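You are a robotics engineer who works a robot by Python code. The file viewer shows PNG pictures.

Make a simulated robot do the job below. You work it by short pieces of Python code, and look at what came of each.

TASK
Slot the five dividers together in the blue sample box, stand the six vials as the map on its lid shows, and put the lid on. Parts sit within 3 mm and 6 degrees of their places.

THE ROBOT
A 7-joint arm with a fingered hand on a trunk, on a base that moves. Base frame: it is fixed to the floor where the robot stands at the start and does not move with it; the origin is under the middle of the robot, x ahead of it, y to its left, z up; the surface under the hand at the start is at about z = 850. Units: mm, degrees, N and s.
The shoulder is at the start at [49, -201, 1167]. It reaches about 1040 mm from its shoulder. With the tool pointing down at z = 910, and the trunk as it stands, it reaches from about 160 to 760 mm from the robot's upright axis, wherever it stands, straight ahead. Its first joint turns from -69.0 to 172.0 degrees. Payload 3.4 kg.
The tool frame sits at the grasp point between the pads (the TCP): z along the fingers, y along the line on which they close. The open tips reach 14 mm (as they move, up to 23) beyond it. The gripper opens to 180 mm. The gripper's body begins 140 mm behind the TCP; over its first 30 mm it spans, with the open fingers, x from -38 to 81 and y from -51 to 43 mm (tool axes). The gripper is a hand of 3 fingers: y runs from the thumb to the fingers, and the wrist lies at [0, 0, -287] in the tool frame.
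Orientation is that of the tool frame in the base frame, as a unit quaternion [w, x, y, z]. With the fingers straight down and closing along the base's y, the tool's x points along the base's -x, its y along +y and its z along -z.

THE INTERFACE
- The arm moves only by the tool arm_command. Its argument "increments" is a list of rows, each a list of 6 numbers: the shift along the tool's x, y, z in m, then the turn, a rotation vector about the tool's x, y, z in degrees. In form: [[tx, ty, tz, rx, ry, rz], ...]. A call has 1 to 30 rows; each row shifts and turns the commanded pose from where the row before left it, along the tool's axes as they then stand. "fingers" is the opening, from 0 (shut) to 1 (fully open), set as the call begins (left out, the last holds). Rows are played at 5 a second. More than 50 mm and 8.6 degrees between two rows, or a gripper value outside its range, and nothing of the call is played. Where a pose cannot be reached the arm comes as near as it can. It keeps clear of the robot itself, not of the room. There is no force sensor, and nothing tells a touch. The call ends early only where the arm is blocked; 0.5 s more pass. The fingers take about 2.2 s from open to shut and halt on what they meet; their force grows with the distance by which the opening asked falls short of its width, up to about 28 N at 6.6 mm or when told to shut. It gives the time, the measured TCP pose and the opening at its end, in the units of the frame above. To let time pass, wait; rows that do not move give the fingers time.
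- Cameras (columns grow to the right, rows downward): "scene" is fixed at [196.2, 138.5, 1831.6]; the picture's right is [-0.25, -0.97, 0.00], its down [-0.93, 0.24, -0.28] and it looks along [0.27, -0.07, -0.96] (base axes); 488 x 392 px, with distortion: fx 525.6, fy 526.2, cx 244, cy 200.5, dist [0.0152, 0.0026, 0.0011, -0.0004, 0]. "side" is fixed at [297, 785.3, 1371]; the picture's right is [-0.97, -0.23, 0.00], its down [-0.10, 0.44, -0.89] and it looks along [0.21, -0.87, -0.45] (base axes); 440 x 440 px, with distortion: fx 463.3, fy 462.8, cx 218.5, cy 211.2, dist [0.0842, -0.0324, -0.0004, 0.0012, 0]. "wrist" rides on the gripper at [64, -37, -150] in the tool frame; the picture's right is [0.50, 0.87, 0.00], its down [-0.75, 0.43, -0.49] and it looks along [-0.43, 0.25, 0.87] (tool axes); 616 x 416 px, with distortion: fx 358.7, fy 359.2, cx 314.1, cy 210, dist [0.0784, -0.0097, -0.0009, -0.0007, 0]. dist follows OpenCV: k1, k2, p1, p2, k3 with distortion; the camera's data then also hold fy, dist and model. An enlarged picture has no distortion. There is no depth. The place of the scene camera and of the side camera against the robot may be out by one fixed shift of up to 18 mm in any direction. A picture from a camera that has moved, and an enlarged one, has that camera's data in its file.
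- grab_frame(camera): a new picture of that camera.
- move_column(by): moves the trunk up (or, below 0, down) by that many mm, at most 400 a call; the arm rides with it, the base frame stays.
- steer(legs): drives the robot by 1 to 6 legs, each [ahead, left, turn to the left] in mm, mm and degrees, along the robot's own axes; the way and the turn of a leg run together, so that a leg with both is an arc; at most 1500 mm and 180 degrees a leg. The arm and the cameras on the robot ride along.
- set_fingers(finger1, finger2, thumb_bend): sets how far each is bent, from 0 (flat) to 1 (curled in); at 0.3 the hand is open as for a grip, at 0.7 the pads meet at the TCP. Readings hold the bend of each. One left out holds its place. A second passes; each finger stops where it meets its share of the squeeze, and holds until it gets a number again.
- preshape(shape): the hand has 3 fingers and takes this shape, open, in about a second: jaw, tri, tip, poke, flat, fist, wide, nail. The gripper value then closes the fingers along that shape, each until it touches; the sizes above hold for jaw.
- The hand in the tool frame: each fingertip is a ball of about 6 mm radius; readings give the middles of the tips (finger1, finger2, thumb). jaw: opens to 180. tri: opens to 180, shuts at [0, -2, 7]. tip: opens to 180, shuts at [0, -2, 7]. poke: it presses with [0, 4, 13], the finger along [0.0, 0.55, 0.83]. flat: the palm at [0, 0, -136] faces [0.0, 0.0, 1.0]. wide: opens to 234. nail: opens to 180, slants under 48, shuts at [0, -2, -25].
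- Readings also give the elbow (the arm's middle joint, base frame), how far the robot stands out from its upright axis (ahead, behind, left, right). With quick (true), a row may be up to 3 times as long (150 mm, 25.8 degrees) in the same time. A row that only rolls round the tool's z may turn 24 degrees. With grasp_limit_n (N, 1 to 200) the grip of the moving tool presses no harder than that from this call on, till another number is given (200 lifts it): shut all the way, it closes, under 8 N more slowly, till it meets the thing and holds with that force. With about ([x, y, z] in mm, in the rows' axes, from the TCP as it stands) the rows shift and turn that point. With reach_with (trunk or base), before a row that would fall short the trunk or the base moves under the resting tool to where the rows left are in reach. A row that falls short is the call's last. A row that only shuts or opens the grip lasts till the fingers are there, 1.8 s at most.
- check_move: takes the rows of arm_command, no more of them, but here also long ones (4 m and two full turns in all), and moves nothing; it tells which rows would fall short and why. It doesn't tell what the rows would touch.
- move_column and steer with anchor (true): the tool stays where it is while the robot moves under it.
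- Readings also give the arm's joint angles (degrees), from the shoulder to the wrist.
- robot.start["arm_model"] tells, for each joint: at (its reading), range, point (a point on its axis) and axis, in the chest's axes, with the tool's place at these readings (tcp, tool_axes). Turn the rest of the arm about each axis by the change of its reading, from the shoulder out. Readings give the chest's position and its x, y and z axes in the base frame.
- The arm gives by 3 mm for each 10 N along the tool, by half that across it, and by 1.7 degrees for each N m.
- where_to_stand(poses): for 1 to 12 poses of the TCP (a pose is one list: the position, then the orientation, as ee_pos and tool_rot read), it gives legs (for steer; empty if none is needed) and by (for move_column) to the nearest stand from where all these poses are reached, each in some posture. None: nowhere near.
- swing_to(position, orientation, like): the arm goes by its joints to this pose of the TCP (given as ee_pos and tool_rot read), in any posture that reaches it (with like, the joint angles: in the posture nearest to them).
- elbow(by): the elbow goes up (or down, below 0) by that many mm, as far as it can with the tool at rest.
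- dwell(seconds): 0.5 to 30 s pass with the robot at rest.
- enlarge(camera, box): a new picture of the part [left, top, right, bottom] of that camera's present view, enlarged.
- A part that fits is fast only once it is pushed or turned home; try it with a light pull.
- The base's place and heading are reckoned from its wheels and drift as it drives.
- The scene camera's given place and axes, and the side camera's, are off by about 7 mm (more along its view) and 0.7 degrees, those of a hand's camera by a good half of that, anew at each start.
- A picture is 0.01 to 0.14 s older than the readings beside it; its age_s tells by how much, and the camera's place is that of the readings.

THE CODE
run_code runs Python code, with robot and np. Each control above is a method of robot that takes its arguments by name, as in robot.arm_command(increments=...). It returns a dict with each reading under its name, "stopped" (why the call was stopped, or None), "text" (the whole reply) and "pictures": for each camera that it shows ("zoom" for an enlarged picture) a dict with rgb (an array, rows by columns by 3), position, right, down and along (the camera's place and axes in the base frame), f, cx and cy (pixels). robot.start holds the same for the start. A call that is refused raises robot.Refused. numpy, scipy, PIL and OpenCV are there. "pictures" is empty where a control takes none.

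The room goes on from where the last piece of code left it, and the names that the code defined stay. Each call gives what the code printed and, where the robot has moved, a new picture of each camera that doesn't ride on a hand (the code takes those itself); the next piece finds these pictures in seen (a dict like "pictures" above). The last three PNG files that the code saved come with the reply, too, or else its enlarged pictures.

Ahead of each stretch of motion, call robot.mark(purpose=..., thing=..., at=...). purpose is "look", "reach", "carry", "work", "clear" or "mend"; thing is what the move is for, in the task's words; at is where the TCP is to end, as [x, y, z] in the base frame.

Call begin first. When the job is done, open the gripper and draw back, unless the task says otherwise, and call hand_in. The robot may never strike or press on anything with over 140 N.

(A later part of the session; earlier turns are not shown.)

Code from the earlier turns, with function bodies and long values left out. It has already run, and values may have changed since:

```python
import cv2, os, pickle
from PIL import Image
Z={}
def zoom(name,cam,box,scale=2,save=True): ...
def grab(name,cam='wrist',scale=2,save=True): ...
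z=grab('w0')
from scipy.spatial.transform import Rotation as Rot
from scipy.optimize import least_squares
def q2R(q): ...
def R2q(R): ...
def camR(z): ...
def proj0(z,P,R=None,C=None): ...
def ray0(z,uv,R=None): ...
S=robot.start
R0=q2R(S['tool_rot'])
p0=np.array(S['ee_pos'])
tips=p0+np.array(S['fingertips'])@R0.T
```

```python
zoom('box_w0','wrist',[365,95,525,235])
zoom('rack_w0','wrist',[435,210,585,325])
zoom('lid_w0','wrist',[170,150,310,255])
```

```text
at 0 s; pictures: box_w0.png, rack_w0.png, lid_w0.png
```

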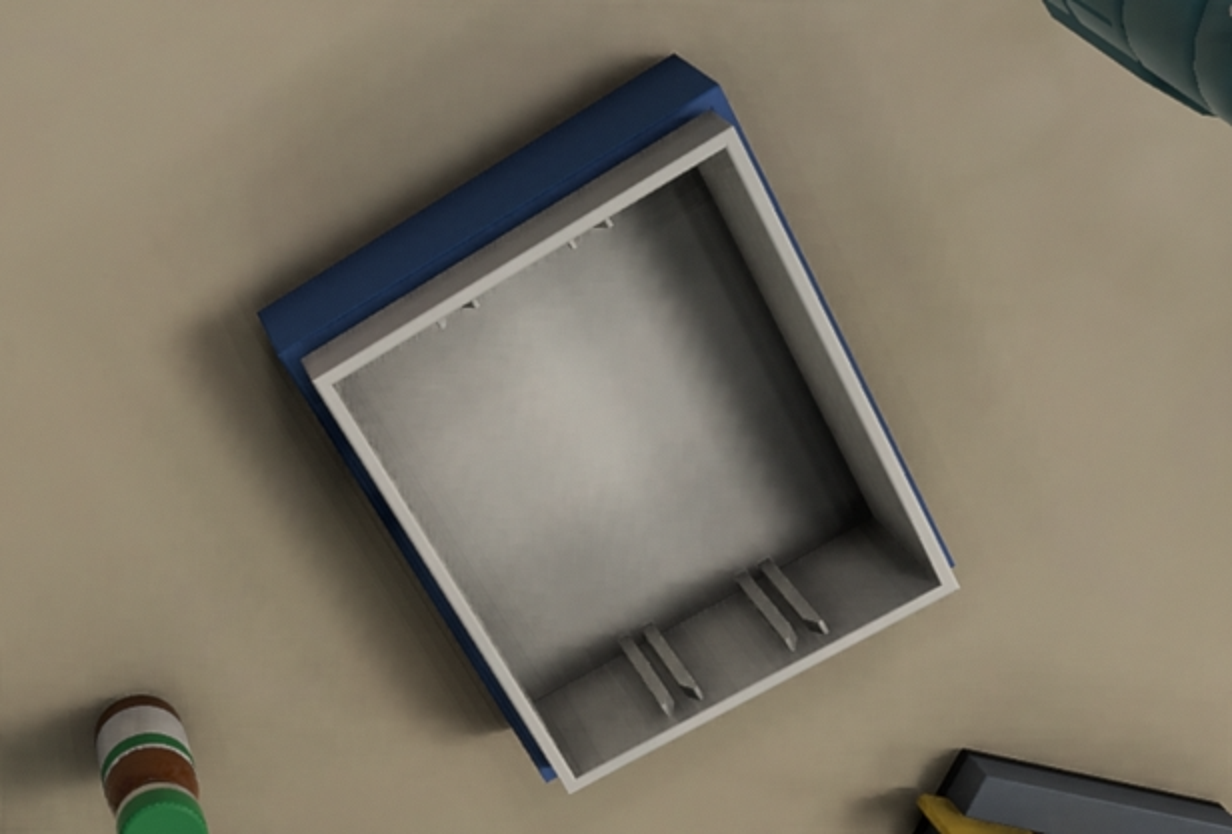

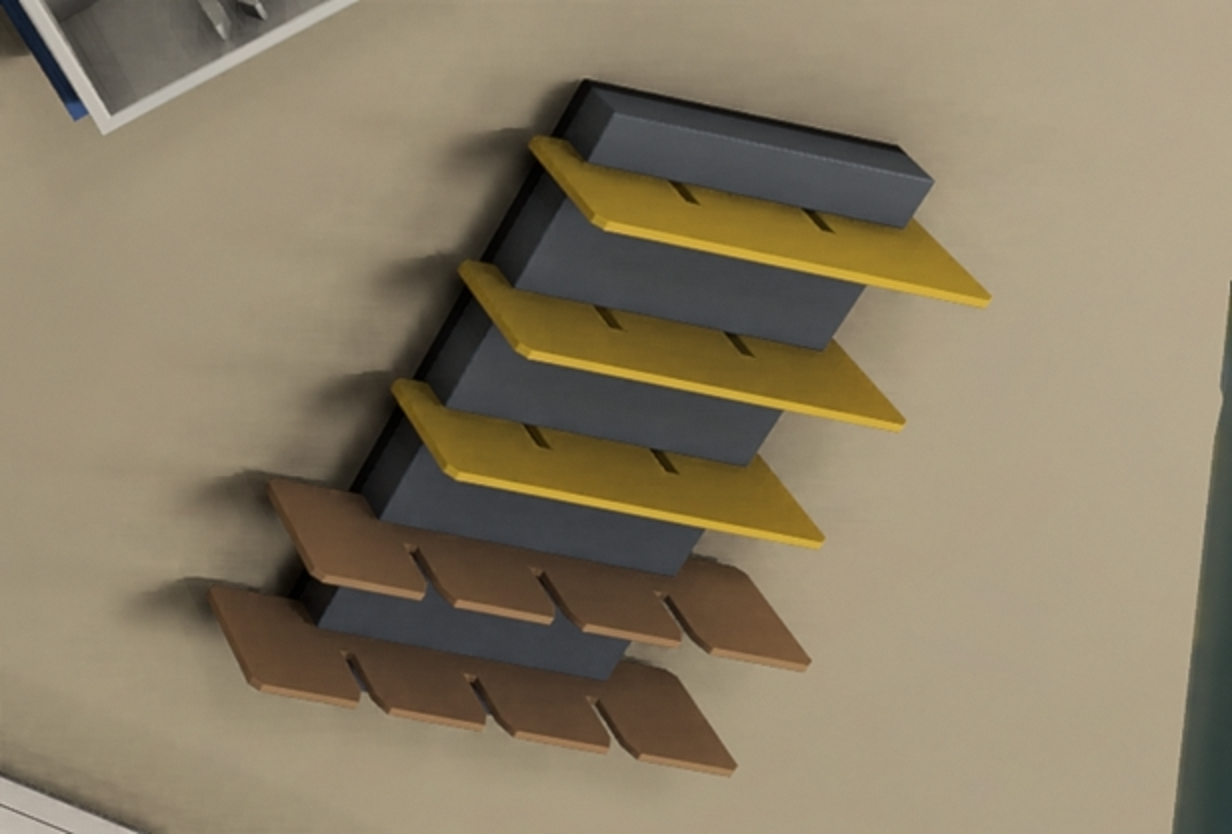

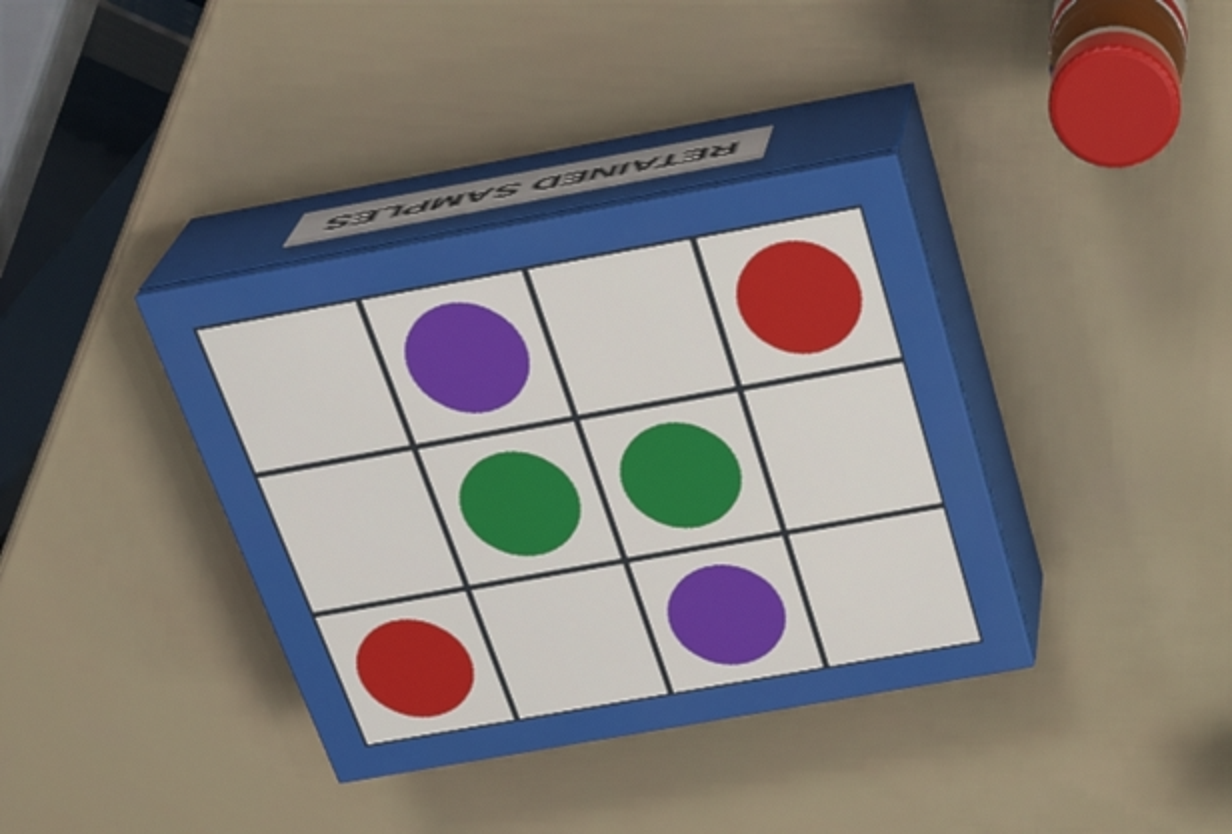

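```python
zoom('brd_w0','wrist',[270,260,400,370])
zoom('brd_d','side',[35,185,140,295])
zoom('rack_s','scene',[105,148,215,250])
def blobs(z,minA=60):
    rgb=z['rgb']; hsv=cv2.cvtColor(rgb,cv2.COLOR_RGB2HSV).astype(int)
    H,Sa,V=hsv[...,0],hsv[...,1],hsv[...,2]
    ms={'r':((H<6)|(H>172))&(Sa>120)&(V>60),'g':(H>55)&(H<85)&(Sa>85)&(V>40),'p':(H>122)&(H<150)&(Sa>80)&(V>50)}
    out=[]
    for c,m in ms.items():
        n,lab,st,cen=cv2.connectedComponentsWithStats(m.astype(np.uint8))
        for i in range(1,n):
            if st[i,4]>minA: out.append((c,cen[i].round(2).tolist(),int(st[i,4])))
    return out
for n in ['lid_s','vial_d','lid_w0','ins2','brd_w0','brd_d']:
    print(n,blobs(Z[n]))
```

```text
lid_s [('r', [236.75, 84.02], 1363), ('r', [246.68, 288.85], 1487), ('g', [257.96, 161.5], 1416), ('g', [225.27, 208.44], 1439), ('p', [171.59, 176.49], 1423), ('p', [312.02, 193.39], 1437)]
vial_d [('r', [313.84, 26.83], 8874), ('r', [159.61, 99.86], 446), ('r', [320.17, 138.27], 510), ('r', [421.3, 147.19], 940), ('r', [420.36, 196.45], 312), ('g', [227.95, 108.64], 458), ('g', [248.9, 128.7], 488), ('g', [153.85, 231.62], 1134), ('g', [256.53, 255.61], 1180), ('g', [157.81, 284.45], 355), ('g', [259.55, 309.61], 363), ('p', [275.78, 98.11], 441), ('p', [199.36, 140.02], 507), ('p', [94.48, 315.43], 1365), ('p', [99.94, 371.66], 411)]
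lid_w0 [('r', [557.1, 49.68], 3554), ('r', [399.12, 148.19], 2692), ('r', [207.07, 333.67], 2159), ('g', [339.93, 237.16], 2406), ('g', [259.53, 251.39], 2379), ('p', [233.05, 178.42], 2601), ('p', [362.79, 306.9], 2236)]
ins2 [('r', [311.94, 6.41], 66), ('r', [365.25, 11.72], 72), ('r', [264.15, 24.34], 258), ('r', [303.39, 29.72], 71), ('r', [330.0, 32.62], 72), ('r', [268.42, 50.32], 74), ('r', [321.71, 55.6], 70), ('r', [122.22, 75.57], 69), ('r', [150.25, 78.1], 68), ('r', [178.11, 81.05], 65), ('r', [370.37, 177.83], 779), ('r', [130.33, 252.06], 341), ('r', [252.03, 294.31], 702), ('r', [14.91, 297.53], 345), ('g', [298.75, 5.21], 182), ('g', [326.25, 7.01], 235), ('g', [332.3, 230.97], 723), ('g', [288.05, 243.05], 721), ('g', [55.78, 273.76], 332), ('g', [89.32, 275.77], 327), ('g', [408.98, 366.78], 849), ('p', [317.64, 30.62], 243), ('p', [280.28, 202.24], 773), ('p', [63.28, 247.66], 345), ('p', [338.89, 270.44], 676), ('p', [81.61, 301.12], 318), ('p', [287.76, 386.94], 254)]
brd_w0 [('r', [388.03, 192.88], 1711), ('r', [163.2, 261.03], 2137), ('r', [510.82, 372.77], 787), ('g', [323.96, 9.41], 1000), ('g', [249.17, 213.31], 1945), ('g', [313.34, 238.02], 1893), ('g', [570.27, 372.88], 715), ('g', [604.64, 403.34], 542), ('p', [484.17, 19.94], 323), ('p', [497.88, 77.14], 2117), ('p', [265.0, 144.34], 1793), ('p', [315.4, 306.77], 331), ('p', [591.55, 341.03], 674)]
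brd_d [('r', [74.81, 14.27], 75), ('r', [98.82, 11.63], 71), ('r', [49.61, 17.36], 75), ('r', [301.98, 78.95], 711), ('r', [172.16, 237.58], 482), ('r', [298.2, 251.68], 856), ('r', [102.02, 347.1], 616), ('r', [30.37, 433.85], 212), ('g', [311.39, 149.34], 717), ('g', [288.48, 176.27], 779), ('g', [153.89, 285.18], 495), ('g', [122.68, 295.28], 538), ('p', [255.13, 129.22], 803), ('p', [343.03, 194.48], 699), ('p', [436.12, 247.51], 165), ('p', [110.91, 255.59], 531), ('p', [165.57, 324.13], 505)]
at 0 s; pictures: brd_w0.png, brd_d.png, rack_s.png
```

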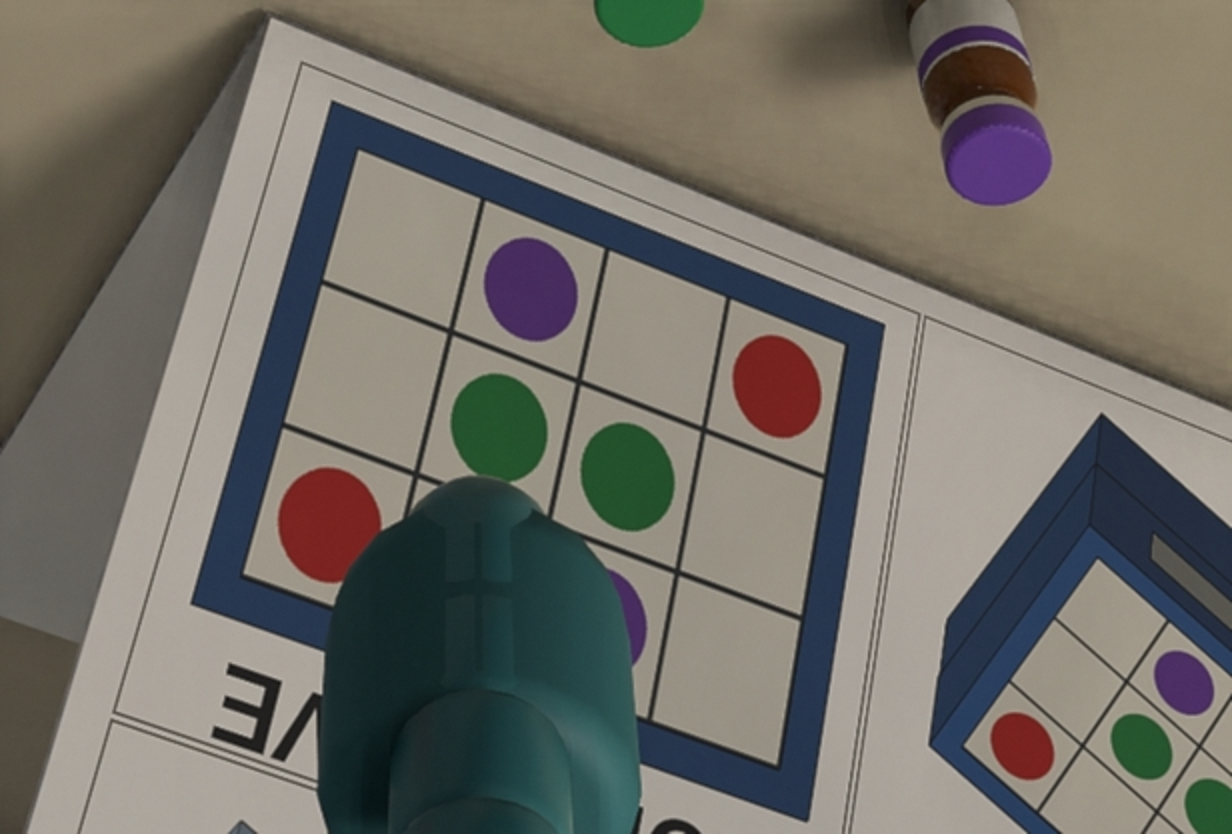

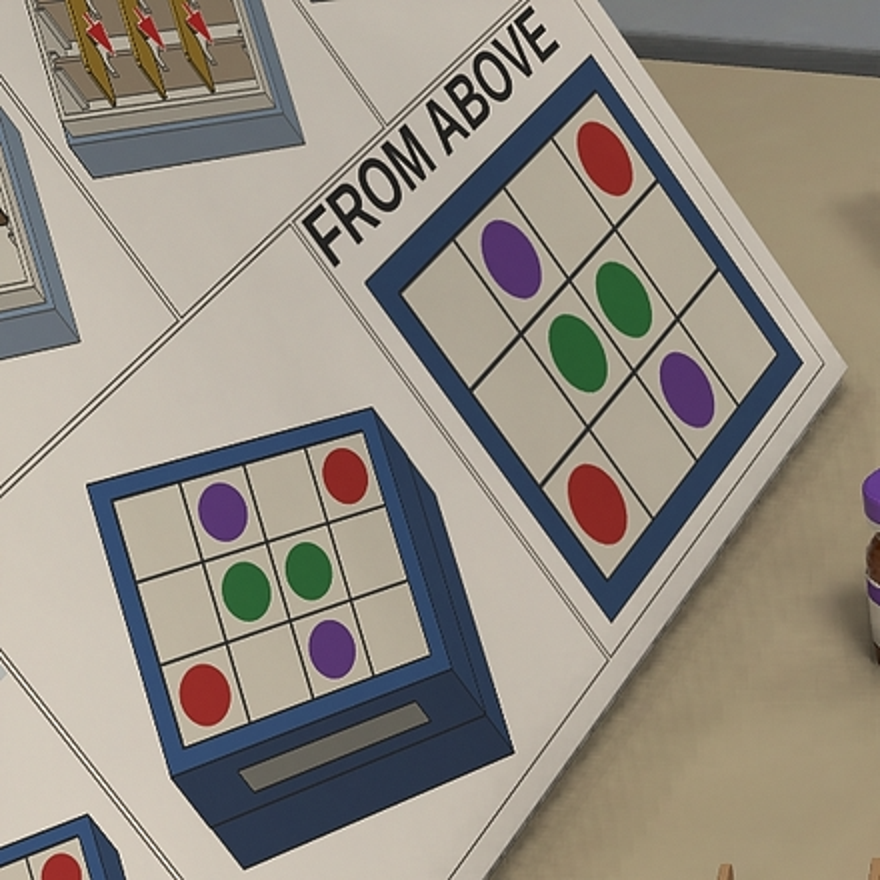

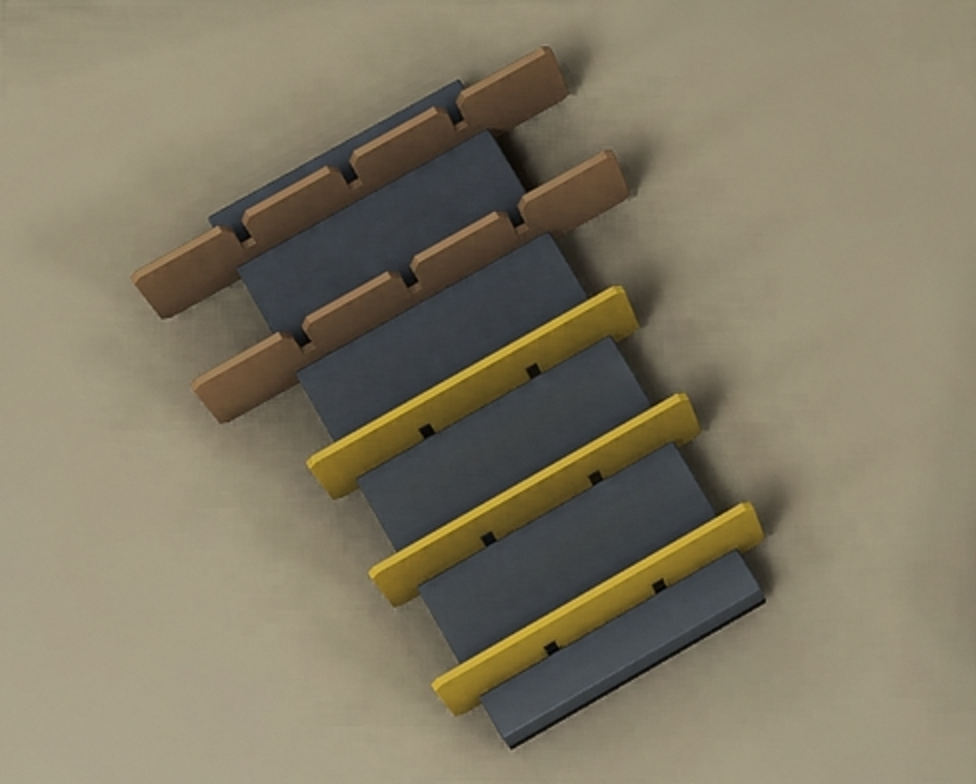

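```python
CAMN={}
def camname(z):
    p=np.array(z['position'])
    if np.linalg.norm(p-[196.2,138.5,1831.6])<1: return 'scene'
    if np.linalg.norm(p-[297,785.3,1371])<1: return 'side'
    return 'wrist'
CAL={'scene':np.zeros(6),'side':np.zeros(6),'wrist':np.zeros(6)}  # dpos (cam axes), drot (deg, cam axes)
def campose(z,cal=None):
    cal=CAL if cal is None else cal
    c=cal[camname(z)]; R=camR(z)
    return R@Rot.from_rotvec(np.radians(c[3:])).as_matrix(), np.array(z['position'],float)+R@c[:3]
def proj(z,P,cal=None):
    R,C=campose(z,cal); return proj0(z,P,R,C)
def ray(z,uv,cal=None):
    R,C=campose(z,cal); return C,ray0(z,uv,R)
def onz(z,uv,h,cal=None):
    C,d=ray(z,uv,cal); return C+d*(h-C[2])/d[2]
def tri(obs,cal=None):
    A=np.zeros((3,3)); b=np.zeros(3)
    for n,uv in obs:
        C,d=ray(Z[n],uv,cal); M=np.eye(3)-np.outer(d,d); A+=M; b+=M@C
    return np.linalg.solve(A,b)
def h(u,v): return (u/2-0.25,v/2-0.25)   # from doubled picture
OBS={}
def add(n,**k):
    for a,b in k.items(): OBS.setdefault(a,[]).append((n,b))
add('lid_s',Lrf=(236.75,84.02),Lrn=(246.68,288.85),Lgf=(257.96,161.5),Lgn=(225.27,208.44),Lpl=(171.59,176.49),Lpr=(312.02,193.39))
add('vial_d',Lrf=(159.61,99.86),Lrn=(320.17,138.27),Lgf=(227.95,108.64),Lgn=(248.9,128.7),Lpl=(199.36,140.02),Lpr=(275.78,98.11))
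add('lid_w0',Lrn=(399.12,148.19),Lrf=(207.07,333.67),Lgn=(339.93,237.16),Lgf=(259.53,251.39),Lpr=(233.05,178.42),Lpl=(362.79,306.9))
add('ins2',r_tr=(370.37,177.83),r_bl=(252.03,294.31),g_r=(332.3,230.97),g_l=(288.05,243.05),p_t=(280.28,202.24),p_b=(338.89,270.44),r2_tr=(130.33,252.06),r2_bl=(14.91,297.53),g2_l=(55.78,273.76),g2_r=(89.32,275.77),p2_t=(63.28,247.66),p2_b=(81.61,301.12))
add('brd_d',r_tr=(301.98,78.95),r_bl=(298.2,251.68),g_r=(311.39,149.34),g_l=(288.48,176.27),p_t=(255.13,129.22),p_b=(343.03,194.48),r2_tr=(172.16,237.58),r2_bl=(102.02,347.1),g2_r=(153.89,285.18),g2_l=(122.68,295.28),p2_t=(110.91,255.59),p2_b=(165.57,324.13))
add('brd_w0',r_bl=(388.03,192.88),g_l=(313.34,238.02),g_r=(249.17,213.31),p_b=(265.0,144.34),r2_tr=(510.82,372.77),g2_r=(570.27,372.88),p2_b=(591.55,341.03))
add('box_s',A=h(247,109),B=h(822,213),C=h(749,641),D=h(162,527),Cb=h(748,697),Db=h(146,584))
add('box_d',A=h(73,383),B=h(439,149),C=h(793,284),D=h(442,546),Cb=h(808,440),Db=h(444,733),Ab=h(54,546))
add('box_w0',B=h(313,380),C=h(733,126),D=h(959,586),A=h(571,794),Cb=h(675,54))
add('rack_s',K1=h(209,217),K2=h(460,80),K3b=h(511,748),K4b=h(766,601))
add('rack_d',K1=h(63,565),K2=h(111,346),K3=h(803,532),K4=h(792,318),K3b=h(805,580))
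add('rack_w0',K4=h(615,112),K3=h(934,180),K4b=h(585,80),K3b=h(899,145))
def runBA(extra=None,verbose=True,wp=1.0):
    names=[k for k in OBS if len(OBS[k])>=2]
    X0=np.array([tri(OBS[k]) for k in names])
    x0=np.r_[CAL['scene'],CAL['side'],CAL['wrist'],X0.ravel()]
    def un(x): return {'scene':x[:6],'side':x[6:12],'wrist':x[12:18]},dict(zip(names,x[18:].reshape(-1,3)))
    def f(x):
        cal,P=un(x); r=[]
        byimg={}
        for k in names:
            for n,uv in OBS[k]: byimg.setdefault(n,[]).append((k,uv))
        for n,l in byimg.items():
            e=proj(Z[n],[P[k] for k,_ in l],cal)-np.array([uv for _,uv in l])
            r+=list(e.ravel()/0.6)
        for c in ['scene','side']: r+=list(cal[c][:3]/10)+list(cal[c][3:]/0.5)
        r+=list(cal['wrist'][:3]/2.5)+list(cal['wrist'][3:]/0.3)
        for grp in (['A','B','C','D'],['Lrf','Lrn','Lgf','Lgn','Lpl','Lpr'],['Cb','Db','K3b','K4b'],['K1','K2','K3','K4']):
            zs=np.array([P[k][2] for k in grp if k in P]); r+=list((zs-zs.mean())/0.2)
        if extra: r+=list(extra(cal,P))
        return np.array(r)
    s=least_squares(f,x0,loss='soft_l1')
    cal,P=un(s.x)
    if verbose:
        print('cost',s.cost,len(s.fun)); print({k:v.round(2).tolist() for k,v in cal.items()})
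        for k in names: print(k,P[k].round(1),[np.round(proj(Z[n],P[k],cal)[0]-uv,1).tolist() for n,uv in OBS[k]])
    return cal,P
cal,P=runBA()
for a,b in ['AB','BC','CD','DA']: print(a,b,np.linalg.norm(P[a]-P[b]),np.degrees(np.arctan2(*(P[a]-P[b])[[1,0]])))
```

```text
cost 9.371581620597535 194
{'scene': [-8.97, 3.19, 12.09, 0.43, -0.63, 0.1], 'side': [4.91, 2.79, -1.84, 0.15, -0.16, 0.26], 'wrist': [-0.59, 0.26, -0.57, 0.19, 0.01, 0.09]}
Lrf [ 666.3 -175.3  892.2] [[0.1, 0.1], [-0.0, -0.1], [0.0, 0.1]]
Lrn [ 566.4 -148.   892.2] [[0.0, -0.2], [0.2, 0.2], [0.0, 0.0]]
Lgf [ 625.8 -172.5  892.2] [[0.0, -0.0], [0.0, 0.1], [0.0, 0.0]]
Lgn [ 606.9 -150.8  892.2] [[0.0, -0.0], [0.1, 0.1], [-0.0, 0.1]]
Lpl [ 628.5 -132.   892.2] [[0.0, 0.0], [0.0, 0.0], [0.0, 0.0]]
Lpr [ 604.1 -191.3  892.2] [[0.1, -0.1], [0.0, 0.1], [0.0, 0.0]]
r_tr [720.3 -11.  945.1] [[0.0, 0.1], [-0.1, -0.0]]
r_bl [687.7  75.  894.9] [[0.1, -0.0], [-0.1, -0.0], [0.1, -0.1]]
g_r [704.5  17.5 920.1] [[0.0, 0.1], [-0.0, -0.0], [-0.0, 0.0]]
g_l [703.4  46.6 920.1] [[-0.0, 0.0], [-0.1, -0.1], [0.0, -0.1]]
p_t [717.9  47.1 945.2] [[0.0, 0.0], [-0.0, -0.0]]
p_b [690.   16.9 894.9] [[0.0, -0.0], [-0.1, -0.1], [0.1, -0.1]]
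r2_tr [710.9 144.2 940.1] [[-0.0, -0.0], [0.0, -0.0], [-0.0, -0.0]]
r2_bl [703.1 219.7 931.9] [[0.0, 0.0], [-0.0, -0.0]]
g2_l [708.4 191.6 939.2] [[0.0, 0.0], [-0.0, -0.0]]
g2_r [705.6 172.1 932.7] [[0.0, -0.0], [-0.0, 0.0], [0.0, 0.0]]
p2_t [716.7 182.9 952.8] [[0.0, 0.0], [-0.0, -0.0]]
p2_b [697.3 180.8 919.1] [[0.2, -0.0], [-0.0, 0.1], [0.1, 0.1]]
A [501.3  83.2 900. ] [[0.0, 0.0], [0.1, 0.3], [-0.1, 0.1]]
B [448.5 -27.7 899.9] [[-0.2, 0.3], [-0.2, -0.5], [-0.1, -0.1]]
C [364.9  12.3 899.9] [[-0.0, -0.8], [0.1, -0.0], [0.3, -0.1]]
D [417.7 122.5 900. ] [[0.4, 0.2], [0.2, 0.4], [-0.1, 0.9]]
Cb [360.2  10.5 860.8] [[-0.6, -0.0], [-0.3, -0.3], [-0.0, -0.8]]
Db [415.8 127.9 860.8] [[0.1, 0.2], [-0.1, -0.0]]
K1 [583.4 296.5 873.7] [[-0.1, 0.1], [-0.0, -0.2]]
K2 [603.5 228.6 873.7] [[-0.2, -0.3], [0.3, -0.0]]
K3b [435.8 252.4 860.8] [[0.4, 0.2], [-0.2, -0.0], [0.2, 0.3]]
K4b [456.2 184.8 860.9] [[-0.4, -0.0], [-0.2, -0.3]]
K3 [435.9 252.3 873.7] [[0.2, -0.0], [-0.0, 0.2]]
K4 [455.9 184.7 873.9] [[0.0, 0.3], [-0.2, -0.1]]
A B 122.84935593517852 64.54297222922186
B C 92.70893088390716 -25.604079099873076
C D 122.16682236840116 -115.61146617996167
D A 92.38040296115807 154.81898927975527
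at 0 s; pictures: none, as the robot has not moved
```

```python
def crop(n,box,s,out=None,pts=None,grid=True):
    # box in the picture's own pixels; saved enlarged s times
    im=Image.fromarray(Z[n]['rgb']).crop(box); im=im.resize((im.width*s,im.height*s),Image.BICUBIC)
    a=np.array(im)
    if pts is not None:
        for u,v in pts: cv2.circle(a,(int(round((u+0.5-box[0])*s)),int(round((v+0.5-box[1])*s))),3,(255,0,255),-1)
    if out: Image.fromarray(a).save(out)
    return a
def gam(a,g=0.6): return (255*(a/255.)**g).astype(np.uint8)
a=crop('f_w2',(235,60,355,140),5); b=crop('f_w1',(340,160,460,280),5); c=crop('f_w3',(160,170,280,290),5); d=crop('f_d2',(80,185,140,245),10)
canvas=np.zeros((1200,1200,3),np.uint8); canvas[:400,:600]=a; canvas[:600,600:]=b; canvas[600:,:600]=c; canvas[600:,600:]=d
Image.fromarray(gam(canvas)).save('tips.png')
```

```text
at 0 s; pictures: tips.png
```

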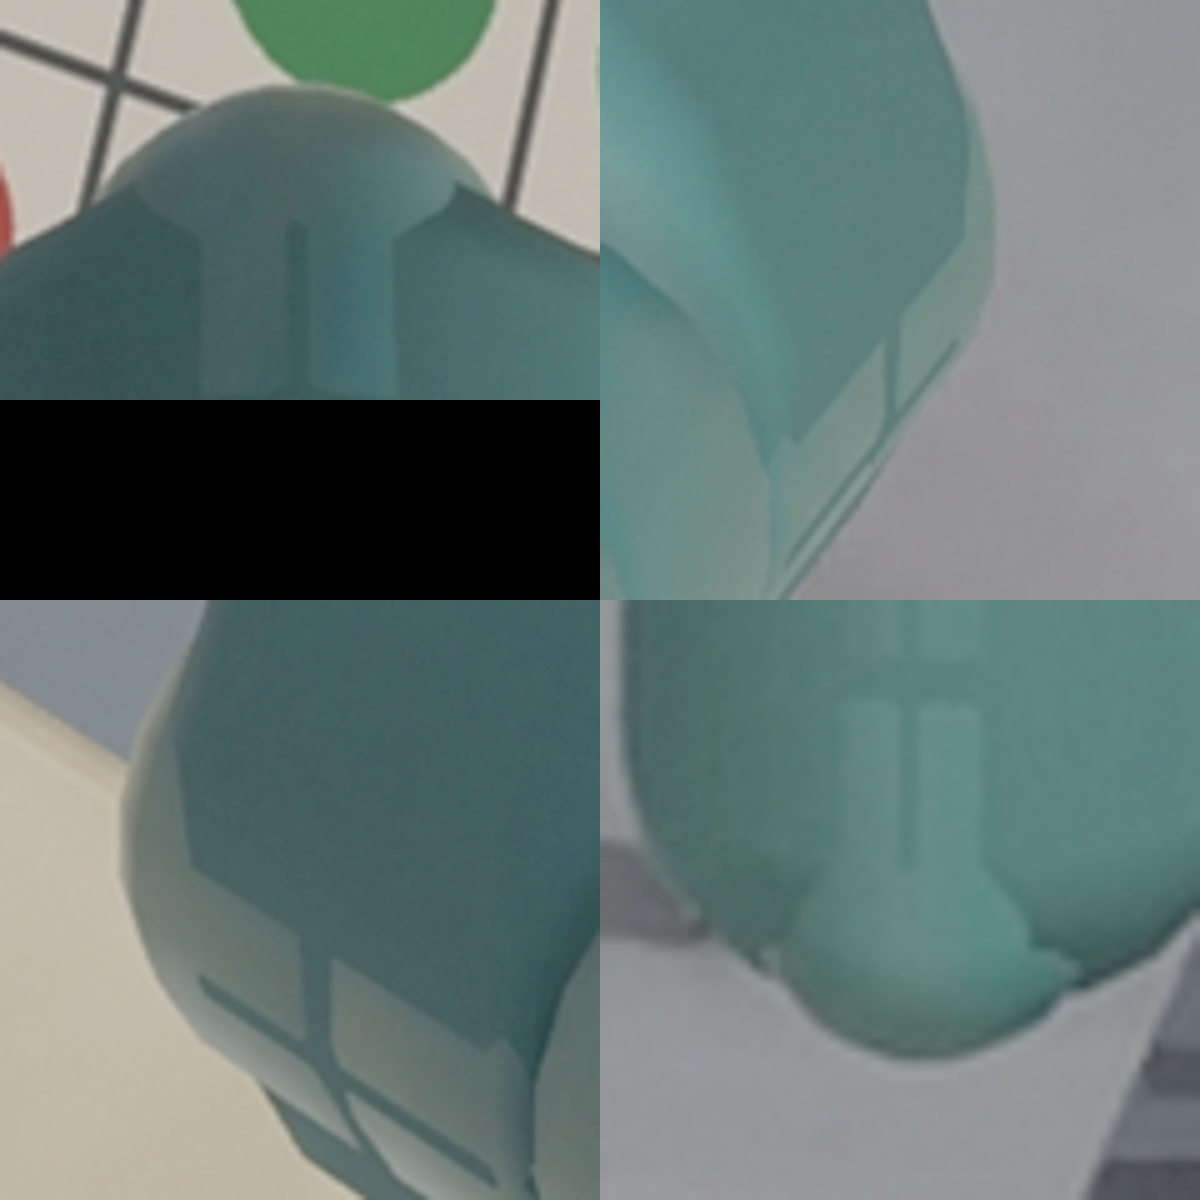

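```python
def cp(o,s,pts): return [(o[0]+u/s-0.5,o[1]+v/s-0.5) for u,v in pts]
WPOS=np.array([64.,-37,-150]);
tipsN=np.array([[83.2,47.8,7.2],[-83.2,47.8,7.2],[0,-96.1,7.2]])
tipsW=p0+tipsN@R0.T
SIL=[('f_w2',tipsW[1],cp((235,60),5,[(105,200),(200,108),(300,85),(400,106),(488,193)])),
('f_w1',tipsW[2],cp((340,160),5,[(365,100),(395,215),(370,330)])),
('f_w3',tipsW[0],cp((160,170),5,[(185,60),(122,220),(150,360),(200,435)])),
('f_d2',tipsW[2],cp((80,185),10,[(190,385),(250,445),(320,462),(400,445),(460,395)]))]
def sil_d(cal):
    r=[]
    for n,c,pts in SIL:
        for uv in pts:
            C,d=ray(Z[n],uv,cal); r.append(np.linalg.norm(np.cross(c-C,d)))
    return np.array(r)
def ex(cal,P):
    d=sil_d(cal); m=d.mean()
    return list((d-m)/0.4)+[(m-6.3)/0.3]
# finger hinge discs seen by both fixed cameras
cal,P=runBA(ex,verbose=False)
print({k:v.round(2).tolist() for k,v in cal.items()}); print(sil_d(cal).round(2))
for k in ['A','B','C','D','Cb','K1','K2','K3','K4','Lgf','Lgn']: print(k,P[k].round(1))
for a,b in ['AB','BC','CD','DA']: print(a,b,np.linalg.norm(P[a]-P[b]),np.degrees(np.arctan2(*(P[a]-P[b])[[1,0]])))
print((p0-Z['w0']['position'])@R0, R0.T@camR(Z['w0']))
```

```text
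{'scene': [2.75, -2.11, 34.54, 0.37, -0.66, 0.13], 'side': [8.05, -8.63, 32.09, 0.19, -0.08, 0.25], 'wrist': [-2.81, -1.32, 2.82, 0.12, -0.02, 0.11]}
[5.61 5.37 5.34 5.58 5.79 5.49 5.39 5.42 5.54 5.47 5.49 5.73 5.83 3.43
 3.6  5.92 8.45]
A [498.2  71.7 911.5]
B [447.1 -35.3 911.4]
C [366.5   3.3 911.4]
D [417.5 109.7 911.5]
Cb [361.8   1.5 873.6]
K1 [577.5 277.7 885.9]
K2 [596.9 212.1 886. ]
K3 [435.2 235.  886. ]
K4 [454.4 169.7 886.1]
Lgf [ 618.  -175.   904.1]
Lgn [ 599.8 -154.1  904.1]
A B 118.60393800135213 64.50434557027353
B C 89.42562428368569 -25.614214279569254
C D 117.96167982750258 -115.64268692019652
D A 89.12389771703515 154.79852368401
[-65.2         35.7005283  149.77170053] [[ 0.49903302 -0.7543146  -0.42658589]
 [ 0.86658099  0.43543194  0.24379584]
 [ 0.00185036 -0.4913334   0.87096961]]
at 0 s; pictures: none, as the robot has not moved
```

```python
for i in range(2):
    r=robot.grab_frame(camera='wrist'); print({k:v for k,v in r.items() if k not in('pictures','text')}); z=r['pictures']['wrist']; print(z['position'],z['right'],z['along'])
print(robot.start['pictures']['wrist']['position'],robot.start['pictures']['wrist']['right'],robot.start['pictures']['wrist']['along'])
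def ex(cal,P):
    d=sil_d(cal); m=d.mean()
    return list((d-m)/0.6)+[(m-5.8)/0.6]
cal,P=runBA(ex,verbose=False)
print({k:v.round(2).tolist() for k,v in cal.items()}); print(sil_d(cal).round(2))
for k in ['A','B','C','D','Cb','K1','K2','K3','K4','Lgf','Lgn']: print(k,P[k].round(1))
cal,P=runBA(None,verbose=False)
print(sil_d(cal).round(2)); print(proj(Z['f_d2'],tipsW,cal)*2,proj(Z['f_d1'],tipsW,cal)*2,proj(Z['f_s1'],tipsW,cal)*2)
```

```text
{'stopped': None, 'taken': ''}
[ 355.  -192.6 1318.8] [-4.991e-01  8.666e-01 -1.000e-04] [ 0.4266  0.2455 -0.8705]
{'stopped': None, 'taken': ''}
[ 355.  -192.6 1318.8] [-4.991e-01  8.666e-01 -1.000e-04] [ 0.4266  0.2455 -0.8705]
[ 355.  -192.6 1318.8] [-4.991e-01  8.666e-01 -1.000e-04] [ 0.4266  0.2455 -0.8705]
{'scene': [-2.07, -0.35, 23.06, 0.38, -0.66, 0.11], 'side': [6.15, -3.23, 15.6, 0.18, -0.11, 0.25], 'wrist': [-2.84, -0.8, 1.01, 0.14, -0.0, 0.09]}
[5.24 4.54 4.4  4.84 5.53 4.81 4.57 4.69 4.97 4.61 4.7  5.14 5.3  2.62
 2.59 5.06 7.62]
A [500.2  76.5 905.7]
B [448.2 -32.6 905.6]
C [366.1   6.8 905.6]
D [418.  115.1 905.7]
Cb [361.4   5.  867.1]
K1 [580.9 286.2 879.7]
K2 [600.7 219.5 879.7]
K3 [436.  242.7 879.7]
K4 [455.6 176.3 879.9]
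Lgf [ 622.3 -174.8  898.1]
Lgn [ 603.8 -153.5  898.1]
[2.78 2.53 4.01 5.84 7.62 5.84 5.84 5.9  2.95 1.81 3.42 4.9  4.08 1.15
 1.76 4.57 7.  ]
[[ 638.93116911  674.65600506]
 [-441.36663508  622.23244944]
 [ 212.93761502  463.41199544]] [[2210.52020443  855.91238719]
 [ 326.65710697  764.49426018]
 [1467.6569558   487.53730327]] [[  381.26182171   452.13803499]
 [ -328.18510982 -1480.3486637 ]
 [ 1763.7148409   -976.34116489]]
at 0 s; pictures: none, as the robot has not moved
```

```python
def ball_dir(n,pts,c,cal,rad=6.2):
    # centre direction from the outline, given the distance
    C,_=ray(Z[n],pts[0],cal); D=np.array([ray(Z[n],uv,cal)[1] for uv in pts]); a=np.arcsin(rad/np.linalg.norm(c-C))
    U=np.array(pts); mid=U[len(U)//2]; ch=(U[0]+U[-1])/2; g=mid+(ch-mid)/np.linalg.norm(ch-mid)*Z[n]['f']*a
    s=least_squares(lambda uv:(np.arccos(D@ray(Z[n],uv,cal)[1])-a)*1000,g)
    return s.x,s.fun*Z[n]['f']/1000
BC=[]
for n,c,pts in SIL:
    uv,e=ball_dir(n,pts,c,CAL); print(n,uv,e.round(1)); BC.append((n,c,uv))
def ex(cal,P):
    r=[]
    for n,c,uv in BC:
        C,d=ray(Z[n],uv,cal); r+=list(np.cross(c-C,d)/0.5)
    return r
cal,P=runBA(ex,verbose=False)
print({k:v.round(2).tolist() for k,v in cal.items()}); print(sil_d(cal).round(2))
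for k in ['A','B','C','D','Cb','K1','K2','K3','K4','Lgf','Lgn']: print(k,P[k].round(1))
for a,b in ['AB','BC','CD','DA']: print(a,b,np.linalg.norm(P[a]-P[b]),np.degrees(np.arctan2(*(P[a]-P[b])[[1,0]])))
CAL=cal
```

```text
f_w2 [294.43816491 124.58200234] [-0.2  0.  -0.1  0.5 -0.5]
f_w1 [359.23957782 195.86987806] [-0.  0. -0.]
f_w3 [250.30052737 209.43095852] [-0.   0.2 -0.4  0.3]
f_d2 [112.69477646 211.96018372] [-0.4  0.2  0.2  0.1 -0.4]
{'scene': [-11.73, 4.28, 12.09, 0.47, -0.59, 0.13], 'side': [1.78, 10.83, -6.96, 0.15, -0.16, 0.3], 'wrist': [-2.84, -1.37, 4.15, 0.24, -0.02, 0.11]}
[6.06 6.2  6.24 6.35 6.2  5.98 5.95 5.91 6.   6.05 6.02 6.15 6.1  6.24
 6.16 6.07 5.91]
A [504.7  84.5 890.2]
B [451.3 -27.6 890.1]
C [366.8  13.  890.1]
D [420.2 124.3 890.2]
Cb [362.   11.1 850.6]
K1 [587.7 299.9 863.6]
K2 [608.1 231.3 863.6]
K3 [438.7 255.4 863.7]
K4 [458.9 187.1 863.8]
Lgf [ 630.5 -174.1  882.3]
Lgn [ 611.4 -152.2  882.3]
A B 124.15106815041065 64.51478685336494
B C 93.74483125527655 -25.65173674244067
C D 123.45141037319793 -115.64638672875924
D A 93.39814548681986 154.77715408529914
at 0 s; pictures: none, as the robot has not moved
```

```python
ends={'B1':[((134,274),(104,556)),((547,47),(174,210))],'B2':[((194,384),(264,550)),((611,151),(314,205))],
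'Y1':[((308,462),(427,495)),((620,287),(448,239))],'Y2':[((371,573),(582,490)),((684,395),(588,234))],'Y3':[((434,683),(737,485)),((748,504),(729,228))]}
DV={}
for k,v in ends.items():
    e=[tri([('rack_s',h(*a)),('rack_d',h(*b))]) for a,b in v]
    d=e[1]-e[0]; DV[k]=((e[0]+e[1])/2,np.degrees(np.arctan2(d[1],d[0]))%360)
    print(k,e[0].round(1),e[1].round(1),DV[k][0].round(1),round(np.linalg.norm(d),1),round(DV[k][1],2))
def Rz(psi,tilt=None):
    c,s=np.cos(np.radians(psi)),np.sin(np.radians(psi))
    return np.array([[c,s,0],[s,-c,0],[0,0,-1.]])
def yawof(R): return np.degrees(np.arctan2(R[1,0],R[0,0]))%360
def rows_from(poses,pc,Rc):
    rows=[]
    for p,R in poses:
        rows.append([float(x) for x in np.r_[Rc.T@(p-pc)/1000,np.degrees(Rot.from_matrix(Rc.T@R).as_rotvec())]]); pc,Rc=p,R
    return rows
CMD=[p0.copy(),Rz(180.0)]
test=[(np.array([590,255,960.]),Rz(286.5)),(np.array([590,255,885.]),Rz(286.5)),(np.array([590,255,950.]),Rz(286.5)),(np.array([445,30,950.]),Rz(244.5)),(np.array([445,30,885.]),Rz(244.5)),(np.array([445,30,950.]),Rz(244.5)),(np.array([520,245,950.]),Rz(286.5)),(np.array([436,48,890.]),Rz(334.5)),(np.array([620,-163,890.]),Rz(220))]
r=robot.check_move(increments=rows_from(test,*CMD)); print(r['text'])
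```

```text
B1 [568.6 316.9 885.1] [601.6 206.6 885.1] [585.1 261.8 885.1] 115.1 286.65
B2 [537.5 307.9 884.9] [570.8 197.1 884.7] [554.2 252.5 884.8] 115.7 286.71
Y1 [511.2 284.9 884.8] [535.8 202.5 884.8] [523.5 243.7 884.8] 86.0 286.66
Y2 [480.5 275.7 884.2] [505.1 193.4 884.7] [492.8 234.6 884.5] 85.9 286.64
Y3 [450.1 266.5 883.9] [474.2 184.5 885.1] [462.1 225.5 884.5] 85.5 286.38
would fall short: row 1, 2, 3, 4, 5, 6, 7, 8, 9 (row 1: joint 2 at its end (1 is at the shoulder); short by 370.0 mm and 80.0 degrees; another posture of the arm reaches the last pose; with reach_with the robot looks for a place from which the rows are in reach)
fingertips at the last pose, as now bent (base frame): [[524.0, -177.0, 884.0], [652.0, -71.0, 884.0], [680.0, -234.0, 884.0]]
at 0 s; pictures: scene, side
```

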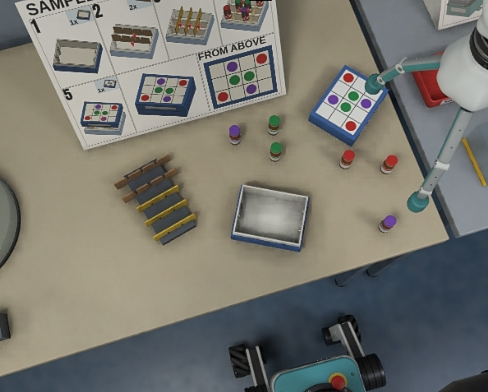

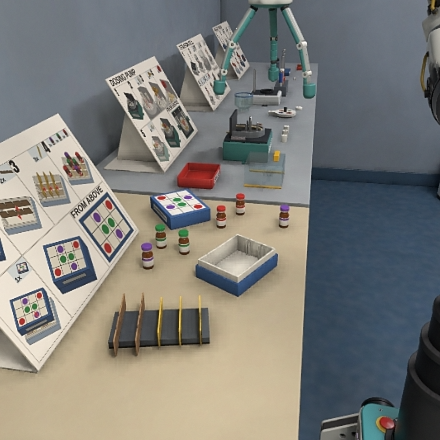

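```python
AM=robot.start['arm_model']; q0=np.array(AM['at']); QR=np.array(AM['range']); AP=np.array(AM['point']); AX=np.array(AM['axis']); AX/=np.linalg.norm(AX,axis=1)[:,None]
chestP=np.array(S['chest position']); chestR=np.array(S['chest axes']).T
tR=np.array(AM['tool_axes']).T; u,_,vt=np.linalg.svd(tR); tR=u@vt
def fk(q,cP=None,cR=None,full=False):
    cP=chestP if cP is None else cP; cR=chestR if cR is None else cR
    R=np.eye(3); t=np.zeros(3); pts=[]
    for i in range(7):
        pts.append(R@AP[i]+t)
        Ri=Rot.from_rotvec(AX[i]*np.radians(q[i]-q0[i])).as_matrix()
        t=t+R@(AP[i]-Ri@AP[i]); R=R@Ri
    p=cP+cR@(R@np.array(AM['tcp'])+t); RR=cR@R@tR
    if full: return p,RR,np.array([cP+cR@x for x in pts])
    return p,RR
print(fk(q0,full=True))
def ik(p,R,qi,cP=None,w=0.02):
    def f(q):
        a,b=fk(q,cP); return np.r_[a-p,300*Rot.from_matrix(b.T@R).as_rotvec(),w*(q-qi)]
    s=least_squares(f,np.clip(qi,QR[:,0]+3.1,QR[:,1]-3.1),bounds=(QR[:,0]+3,QR[:,1]-3))
    return s.x,np.linalg.norm(s.fun[:6])
rng=np.random.default_rng(0)
for name,p,psi in [('B1',[590,250,885],286.6),('B1r',[590,250,885],106.6),('box',[445,30,885],244.5)]:
    sols=[]
    for i in range(14):
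        q,e=ik(np.array(p,float),Rz(psi),rng.uniform(QR[:,0],QR[:,1]),w=0.002)
        if e<1: sols.append(q)
    print(name)
    for q in sorted(sols,key=lambda q:q[0]): print('  ',q.round(0),fk(q,full=True)[2][3].round(0))
poses=[[590,250,885]+R2q(Rz(286.6)),[590,250,960]+R2q(Rz(286.6)),[445,30,885]+R2q(Rz(244.5)),[436,48,890]+R2q(Rz(334.5)),[620,-163,890]+R2q(Rz(220)),[350,-170,900]+R2q(Rz(220))]
print(robot.where_to_stand(poses=[[float(x) for x in p] for p in poses])['text'])
```

```text
(array([ 418.31012, -151.60736, 1171.45211]), array([[-1.00004090e+00,  7.02976687e-04,  1.90827136e-03],
       [ 6.83892835e-04,  1.00000485e+00, -2.27918061e-03],
       [-1.90989707e-03, -2.29856836e-03, -1.00004610e+00]]), array([[  49.80687, -126.49671, 1167.45073],
       [  49.72701, -201.39753, 1167.36749],
       [  73.21579, -264.16707, 1261.47634],
       [ 156.37349, -396.23737, 1483.27707],
       [ 261.73094, -343.87342, 1493.07254],
       [ 417.84202, -150.93346, 1458.7085 ],
       [ 417.93861, -151.01793, 1403.72924]]))
B1
   [  78.  -20.  -63.   60.   58. -109. -126.] [ 390.  -43. 1076.]
   [ 104.  -18. -113.   38.  -64.   82.   36.] [ 404.  -53. 1210.]
   [ 109.  -20. -126.   39.  -49.   77.   33.] [ 397.  -46. 1234.]
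B1r
   [  78.  -20.  -63.   60.   58. -109.   54.] [ 390.  -43. 1076.]
   [  81.  -18.  -67.   61.   63. -106.   56.] [ 397.  -52. 1088.]
   [ 104.  -18. -112.   38.  -65.   82. -144.] [ 404.  -53. 1209.]
box
   [ 97.  24. -91. 103. -89.  89. 105.] [ 415. -326. 1178.]
   [ 127.   15. -127.  105.  -64.   58.   97.] [ 384. -276. 1346.]
   [ 142.    4. -133.  124.  124.  -40.  -69.] [ 331. -204. 1432.]
legs: [[75.0, 75.0, 0.0]]
by: 0.0
at 0 s; pictures: scene, side
```

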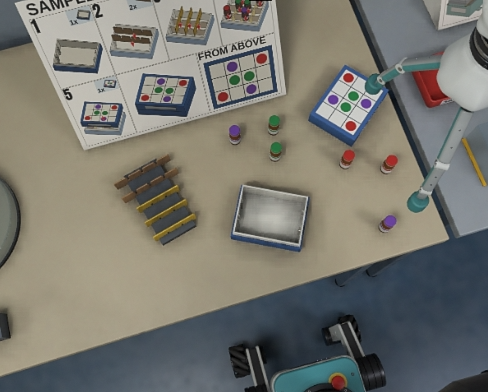

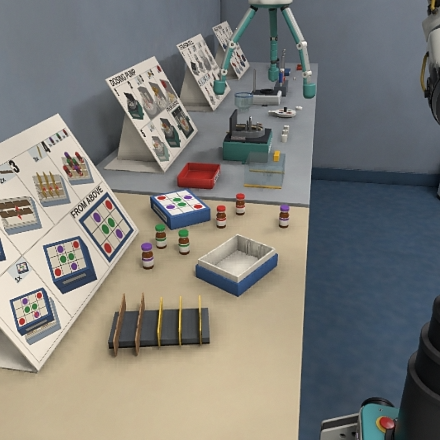

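```python
zoom('v_s1','scene',[220,105,295,170],save=False); zoom('v_s2','scene',[330,140,410,205],save=False); zoom('v_s3','scene',[355,195,420,247],save=False)
for n in ['v_s1','v_s2','v_s3']:
    for c,uv,a in blobs(Z[n],600): print(n,c,uv,a,onz(Z[n],uv,899).round(1))
for dy in [150,220]:
    cP=chestP+[0,dy,0]; print('dy',dy)
    q=np.array([110,5,-115,80,-65,75,60.])
    for name,p,psi in [('B1h',[590,250,960],286.6),('B1',[590,250,880],286.6),('boxB',[445,30,880],244.5),('Y3',[462,225,880],286.6),('boxY',[436,48,890],334.5),('v',[600,50,900],270),('v2',[380,-170,900],270),('lid',[620,-163,870],221),('boxL',[436,48,900],244.5)]:
        q,e=ik(np.array(p,float),Rz(psi),q,cP); print('  ',name,q.round(0),round(e,1),fk(q,cP,full=True)[2][3].round(0))
```

```text
v_s1 g [344.91, 93.62] 3368 [611.4  -6.2 899. ]
v_s1 g [355.89, 256.66] 3476 [556.8   5.3 899. ]
v_s1 p [104.56, 153.17] 3389 [610.8  72.6 899. ]
v_s2 r [116.76, 92.04] 3645 [ 507.2 -122.4  899. ]
v_s2 r [374.3, 123.42] 3726 [ 477.1 -196.1  899. ]
v_s3 p [263.77, 196.52] 6133 [ 367.3 -155.2  899. ]
dy 150
   B1h [ 115.    6. -111.   66.  -64.   82.   38.] 0.0 [ 417.  -61. 1286.]
   B1 [ 109.    5. -114.   67.  -68.   75.   40.] 0.0 [ 428.  -58. 1247.]
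   boxB [ 123.   41. -124.  114.  -77.   68.   90.] 0.0 [ 331. -285. 1292.]
   Y3 [ 114.   13. -113.   96.  -73.   70.   59.] 0.0 [ 415. -111. 1279.]
   boxY [ 117.   41. -115.  115.  -79.   74.    4.] 0.0 [ 341. -284. 1269.]
   v [ 115.   30. -118.   82.  -70.   75.   45.] 0.0 [ 382. -221. 1269.]
   v2 [ 124.   81. -117.  123.  -86.   88.   41.] 0.0 [ 133. -427. 1195.]
   lid [ 110.   51. -115.   77.  -78.   79.   72.] 0.0 [ 311. -331. 1221.]
   boxL [ 116.   42. -111.  115.  -80.   77.   94.] 0.0 [ 341. -288. 1261.]
dy 220
   B1h [ 116.   15. -112.   74.  -66.   81.   37.] 0.0 [ 408.  -55. 1291.]
   B1 [ 111.   15. -115.   76.  -70.   74.   38.] 0.0 [ 420.  -52. 1253.]
   boxB [ 122.   53. -124.  115.  -80.   73.   82.] 0.0 [ 284. -273. 1266.]
   Y3 [ 114.   24. -113.  103.  -76.   72.   57.] 0.0 [ 398. -110. 1272.]
   boxY [ 118.   53. -116.  117.  -81.   77.   -5.] 0.0 [ 292. -270. 1252.]
   v [ 115.   39. -118.   84.  -73.   77.   40.] 0.0 [ 355. -200. 1259.]
   v2 [ 121.   90. -112.  118.  -89.   93.   28.] 0.0 [  82. -366. 1169.]
   lid [ 107.   56. -111.   72.  -80.   81.   63.] 0.0 [ 287. -284. 1205.]
   boxL [ 113.   54. -108.  117.  -83.   82.   86.] 0.0 [ 292. -275. 1232.]
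at 0 s; pictures: 035_zoom.png, 036_zoom.png, 037_zoom.png
```

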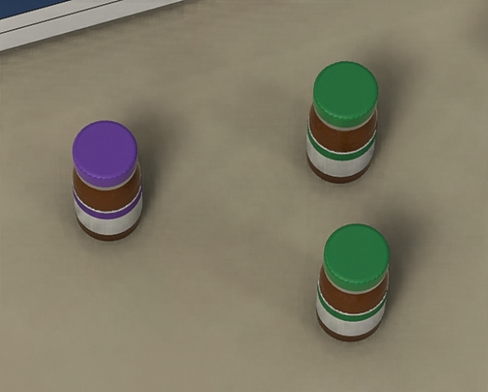

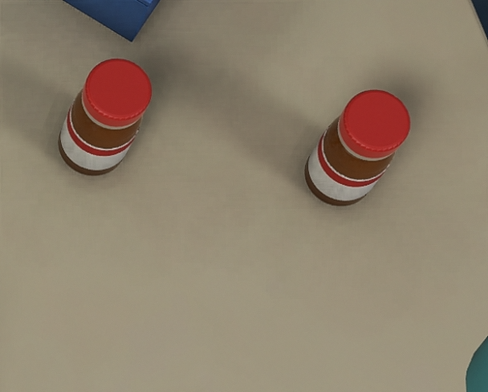

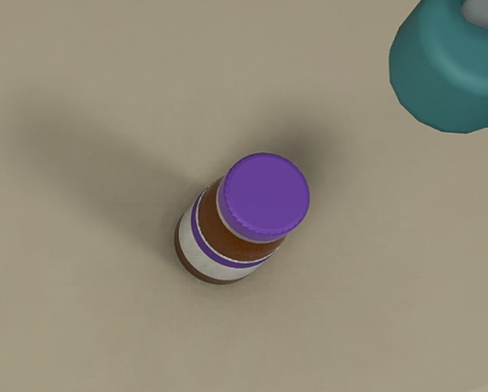

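```python
cP=chestP+[0,120,0]
psi=286.65; Rg=Rz(psi)
gB1=DV['B1'][0]+Rg@np.array([-14.6,2.4,0])   # thumb on the tooth beside the middle slot
print(gB1)
hov=np.array([gB1[0],gB1[1],955.])
qh,e=ik(hov,Rg,np.array([115,3,-111,64,-64,82,38.]),cP); print(qh.round(1),e)
for t in np.linspace(0,1,11):
    p,R,pts=fk(q0+(qh-q0)*t,cP,full=True); print(round(t,1),p.round(0),R[:,2].round(2),round(yawof(R)),pts[3].round(0))
# instruction board edges
for nm,o in [('bl',[('ins3',h(157,652))]),('br',[('ins2',h(890,573))])]: print(nm,onz(Z[o[0][0]],o[0][1],855).round(0))
sc=robot.start['pictures']['scene']; sd=robot.start['pictures']['side']; Z['sc0']=sc; Z['sd0']=sd
print('board top right',ray(sd,(58,113)))
C,d=ray(sd,(58,113)); t=(-40-C[1])/d[1]; print(C+t*d)
```

```text
[578.63496992 275.05114898 885.07819302]
[ 114.1   -1.4 -110.7   61.   -63.2   81.7   40.3] 0.0007671129147134977
0.0 [ 418.  -32. 1171.] [ 0. -0. -1.] 180 [ 156. -276. 1483.]
0.1 [ 448. -144. 1209.] [ 0.15  0.19 -0.97] 172 [  88. -360. 1432.]
0.2 [ 459. -236. 1197.] [ 0.27  0.37 -0.89] 167 [  49. -422. 1349.]
0.3 [ 477. -279. 1145.] [ 0.31  0.55 -0.78] 166 [  49. -458. 1251.]
0.4 [ 513. -258. 1079.] [ 0.28  0.7  -0.66] 171 [  90. -465. 1160.]
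0.5 [ 556. -178. 1026.] [ 0.16  0.81 -0.57] 182 [ 165. -443. 1096.]
0.6 [587. -58. 997.] [-0.01  0.84 -0.55] 197 [ 254. -394. 1069.]
0.7 [593.  71. 984.] [-0.18  0.77 -0.62] 218 [ 340. -323. 1085.]
0.8 [578. 180. 973.] [-0.27  0.59 -0.76] 244 [ 402. -236. 1135.]
0.9 [566. 249. 958.] [-0.22  0.32 -0.92] 269 [ 430. -140. 1206.]
1.0 [579. 275. 955.] [ 0.  0. -1.] 287 [ 417.  -42. 1279.]
bl [665. 367. 855.]
br [682. -52. 855.]
board top right (array([ 292.69760604,  795.69175055, 1364.48891202]), array([ 0.52262094, -0.81763262, -0.24154555]))
[ 826.8617237   -40.         1117.60832243]
at 0 s; pictures: none, as the robot has not moved
```

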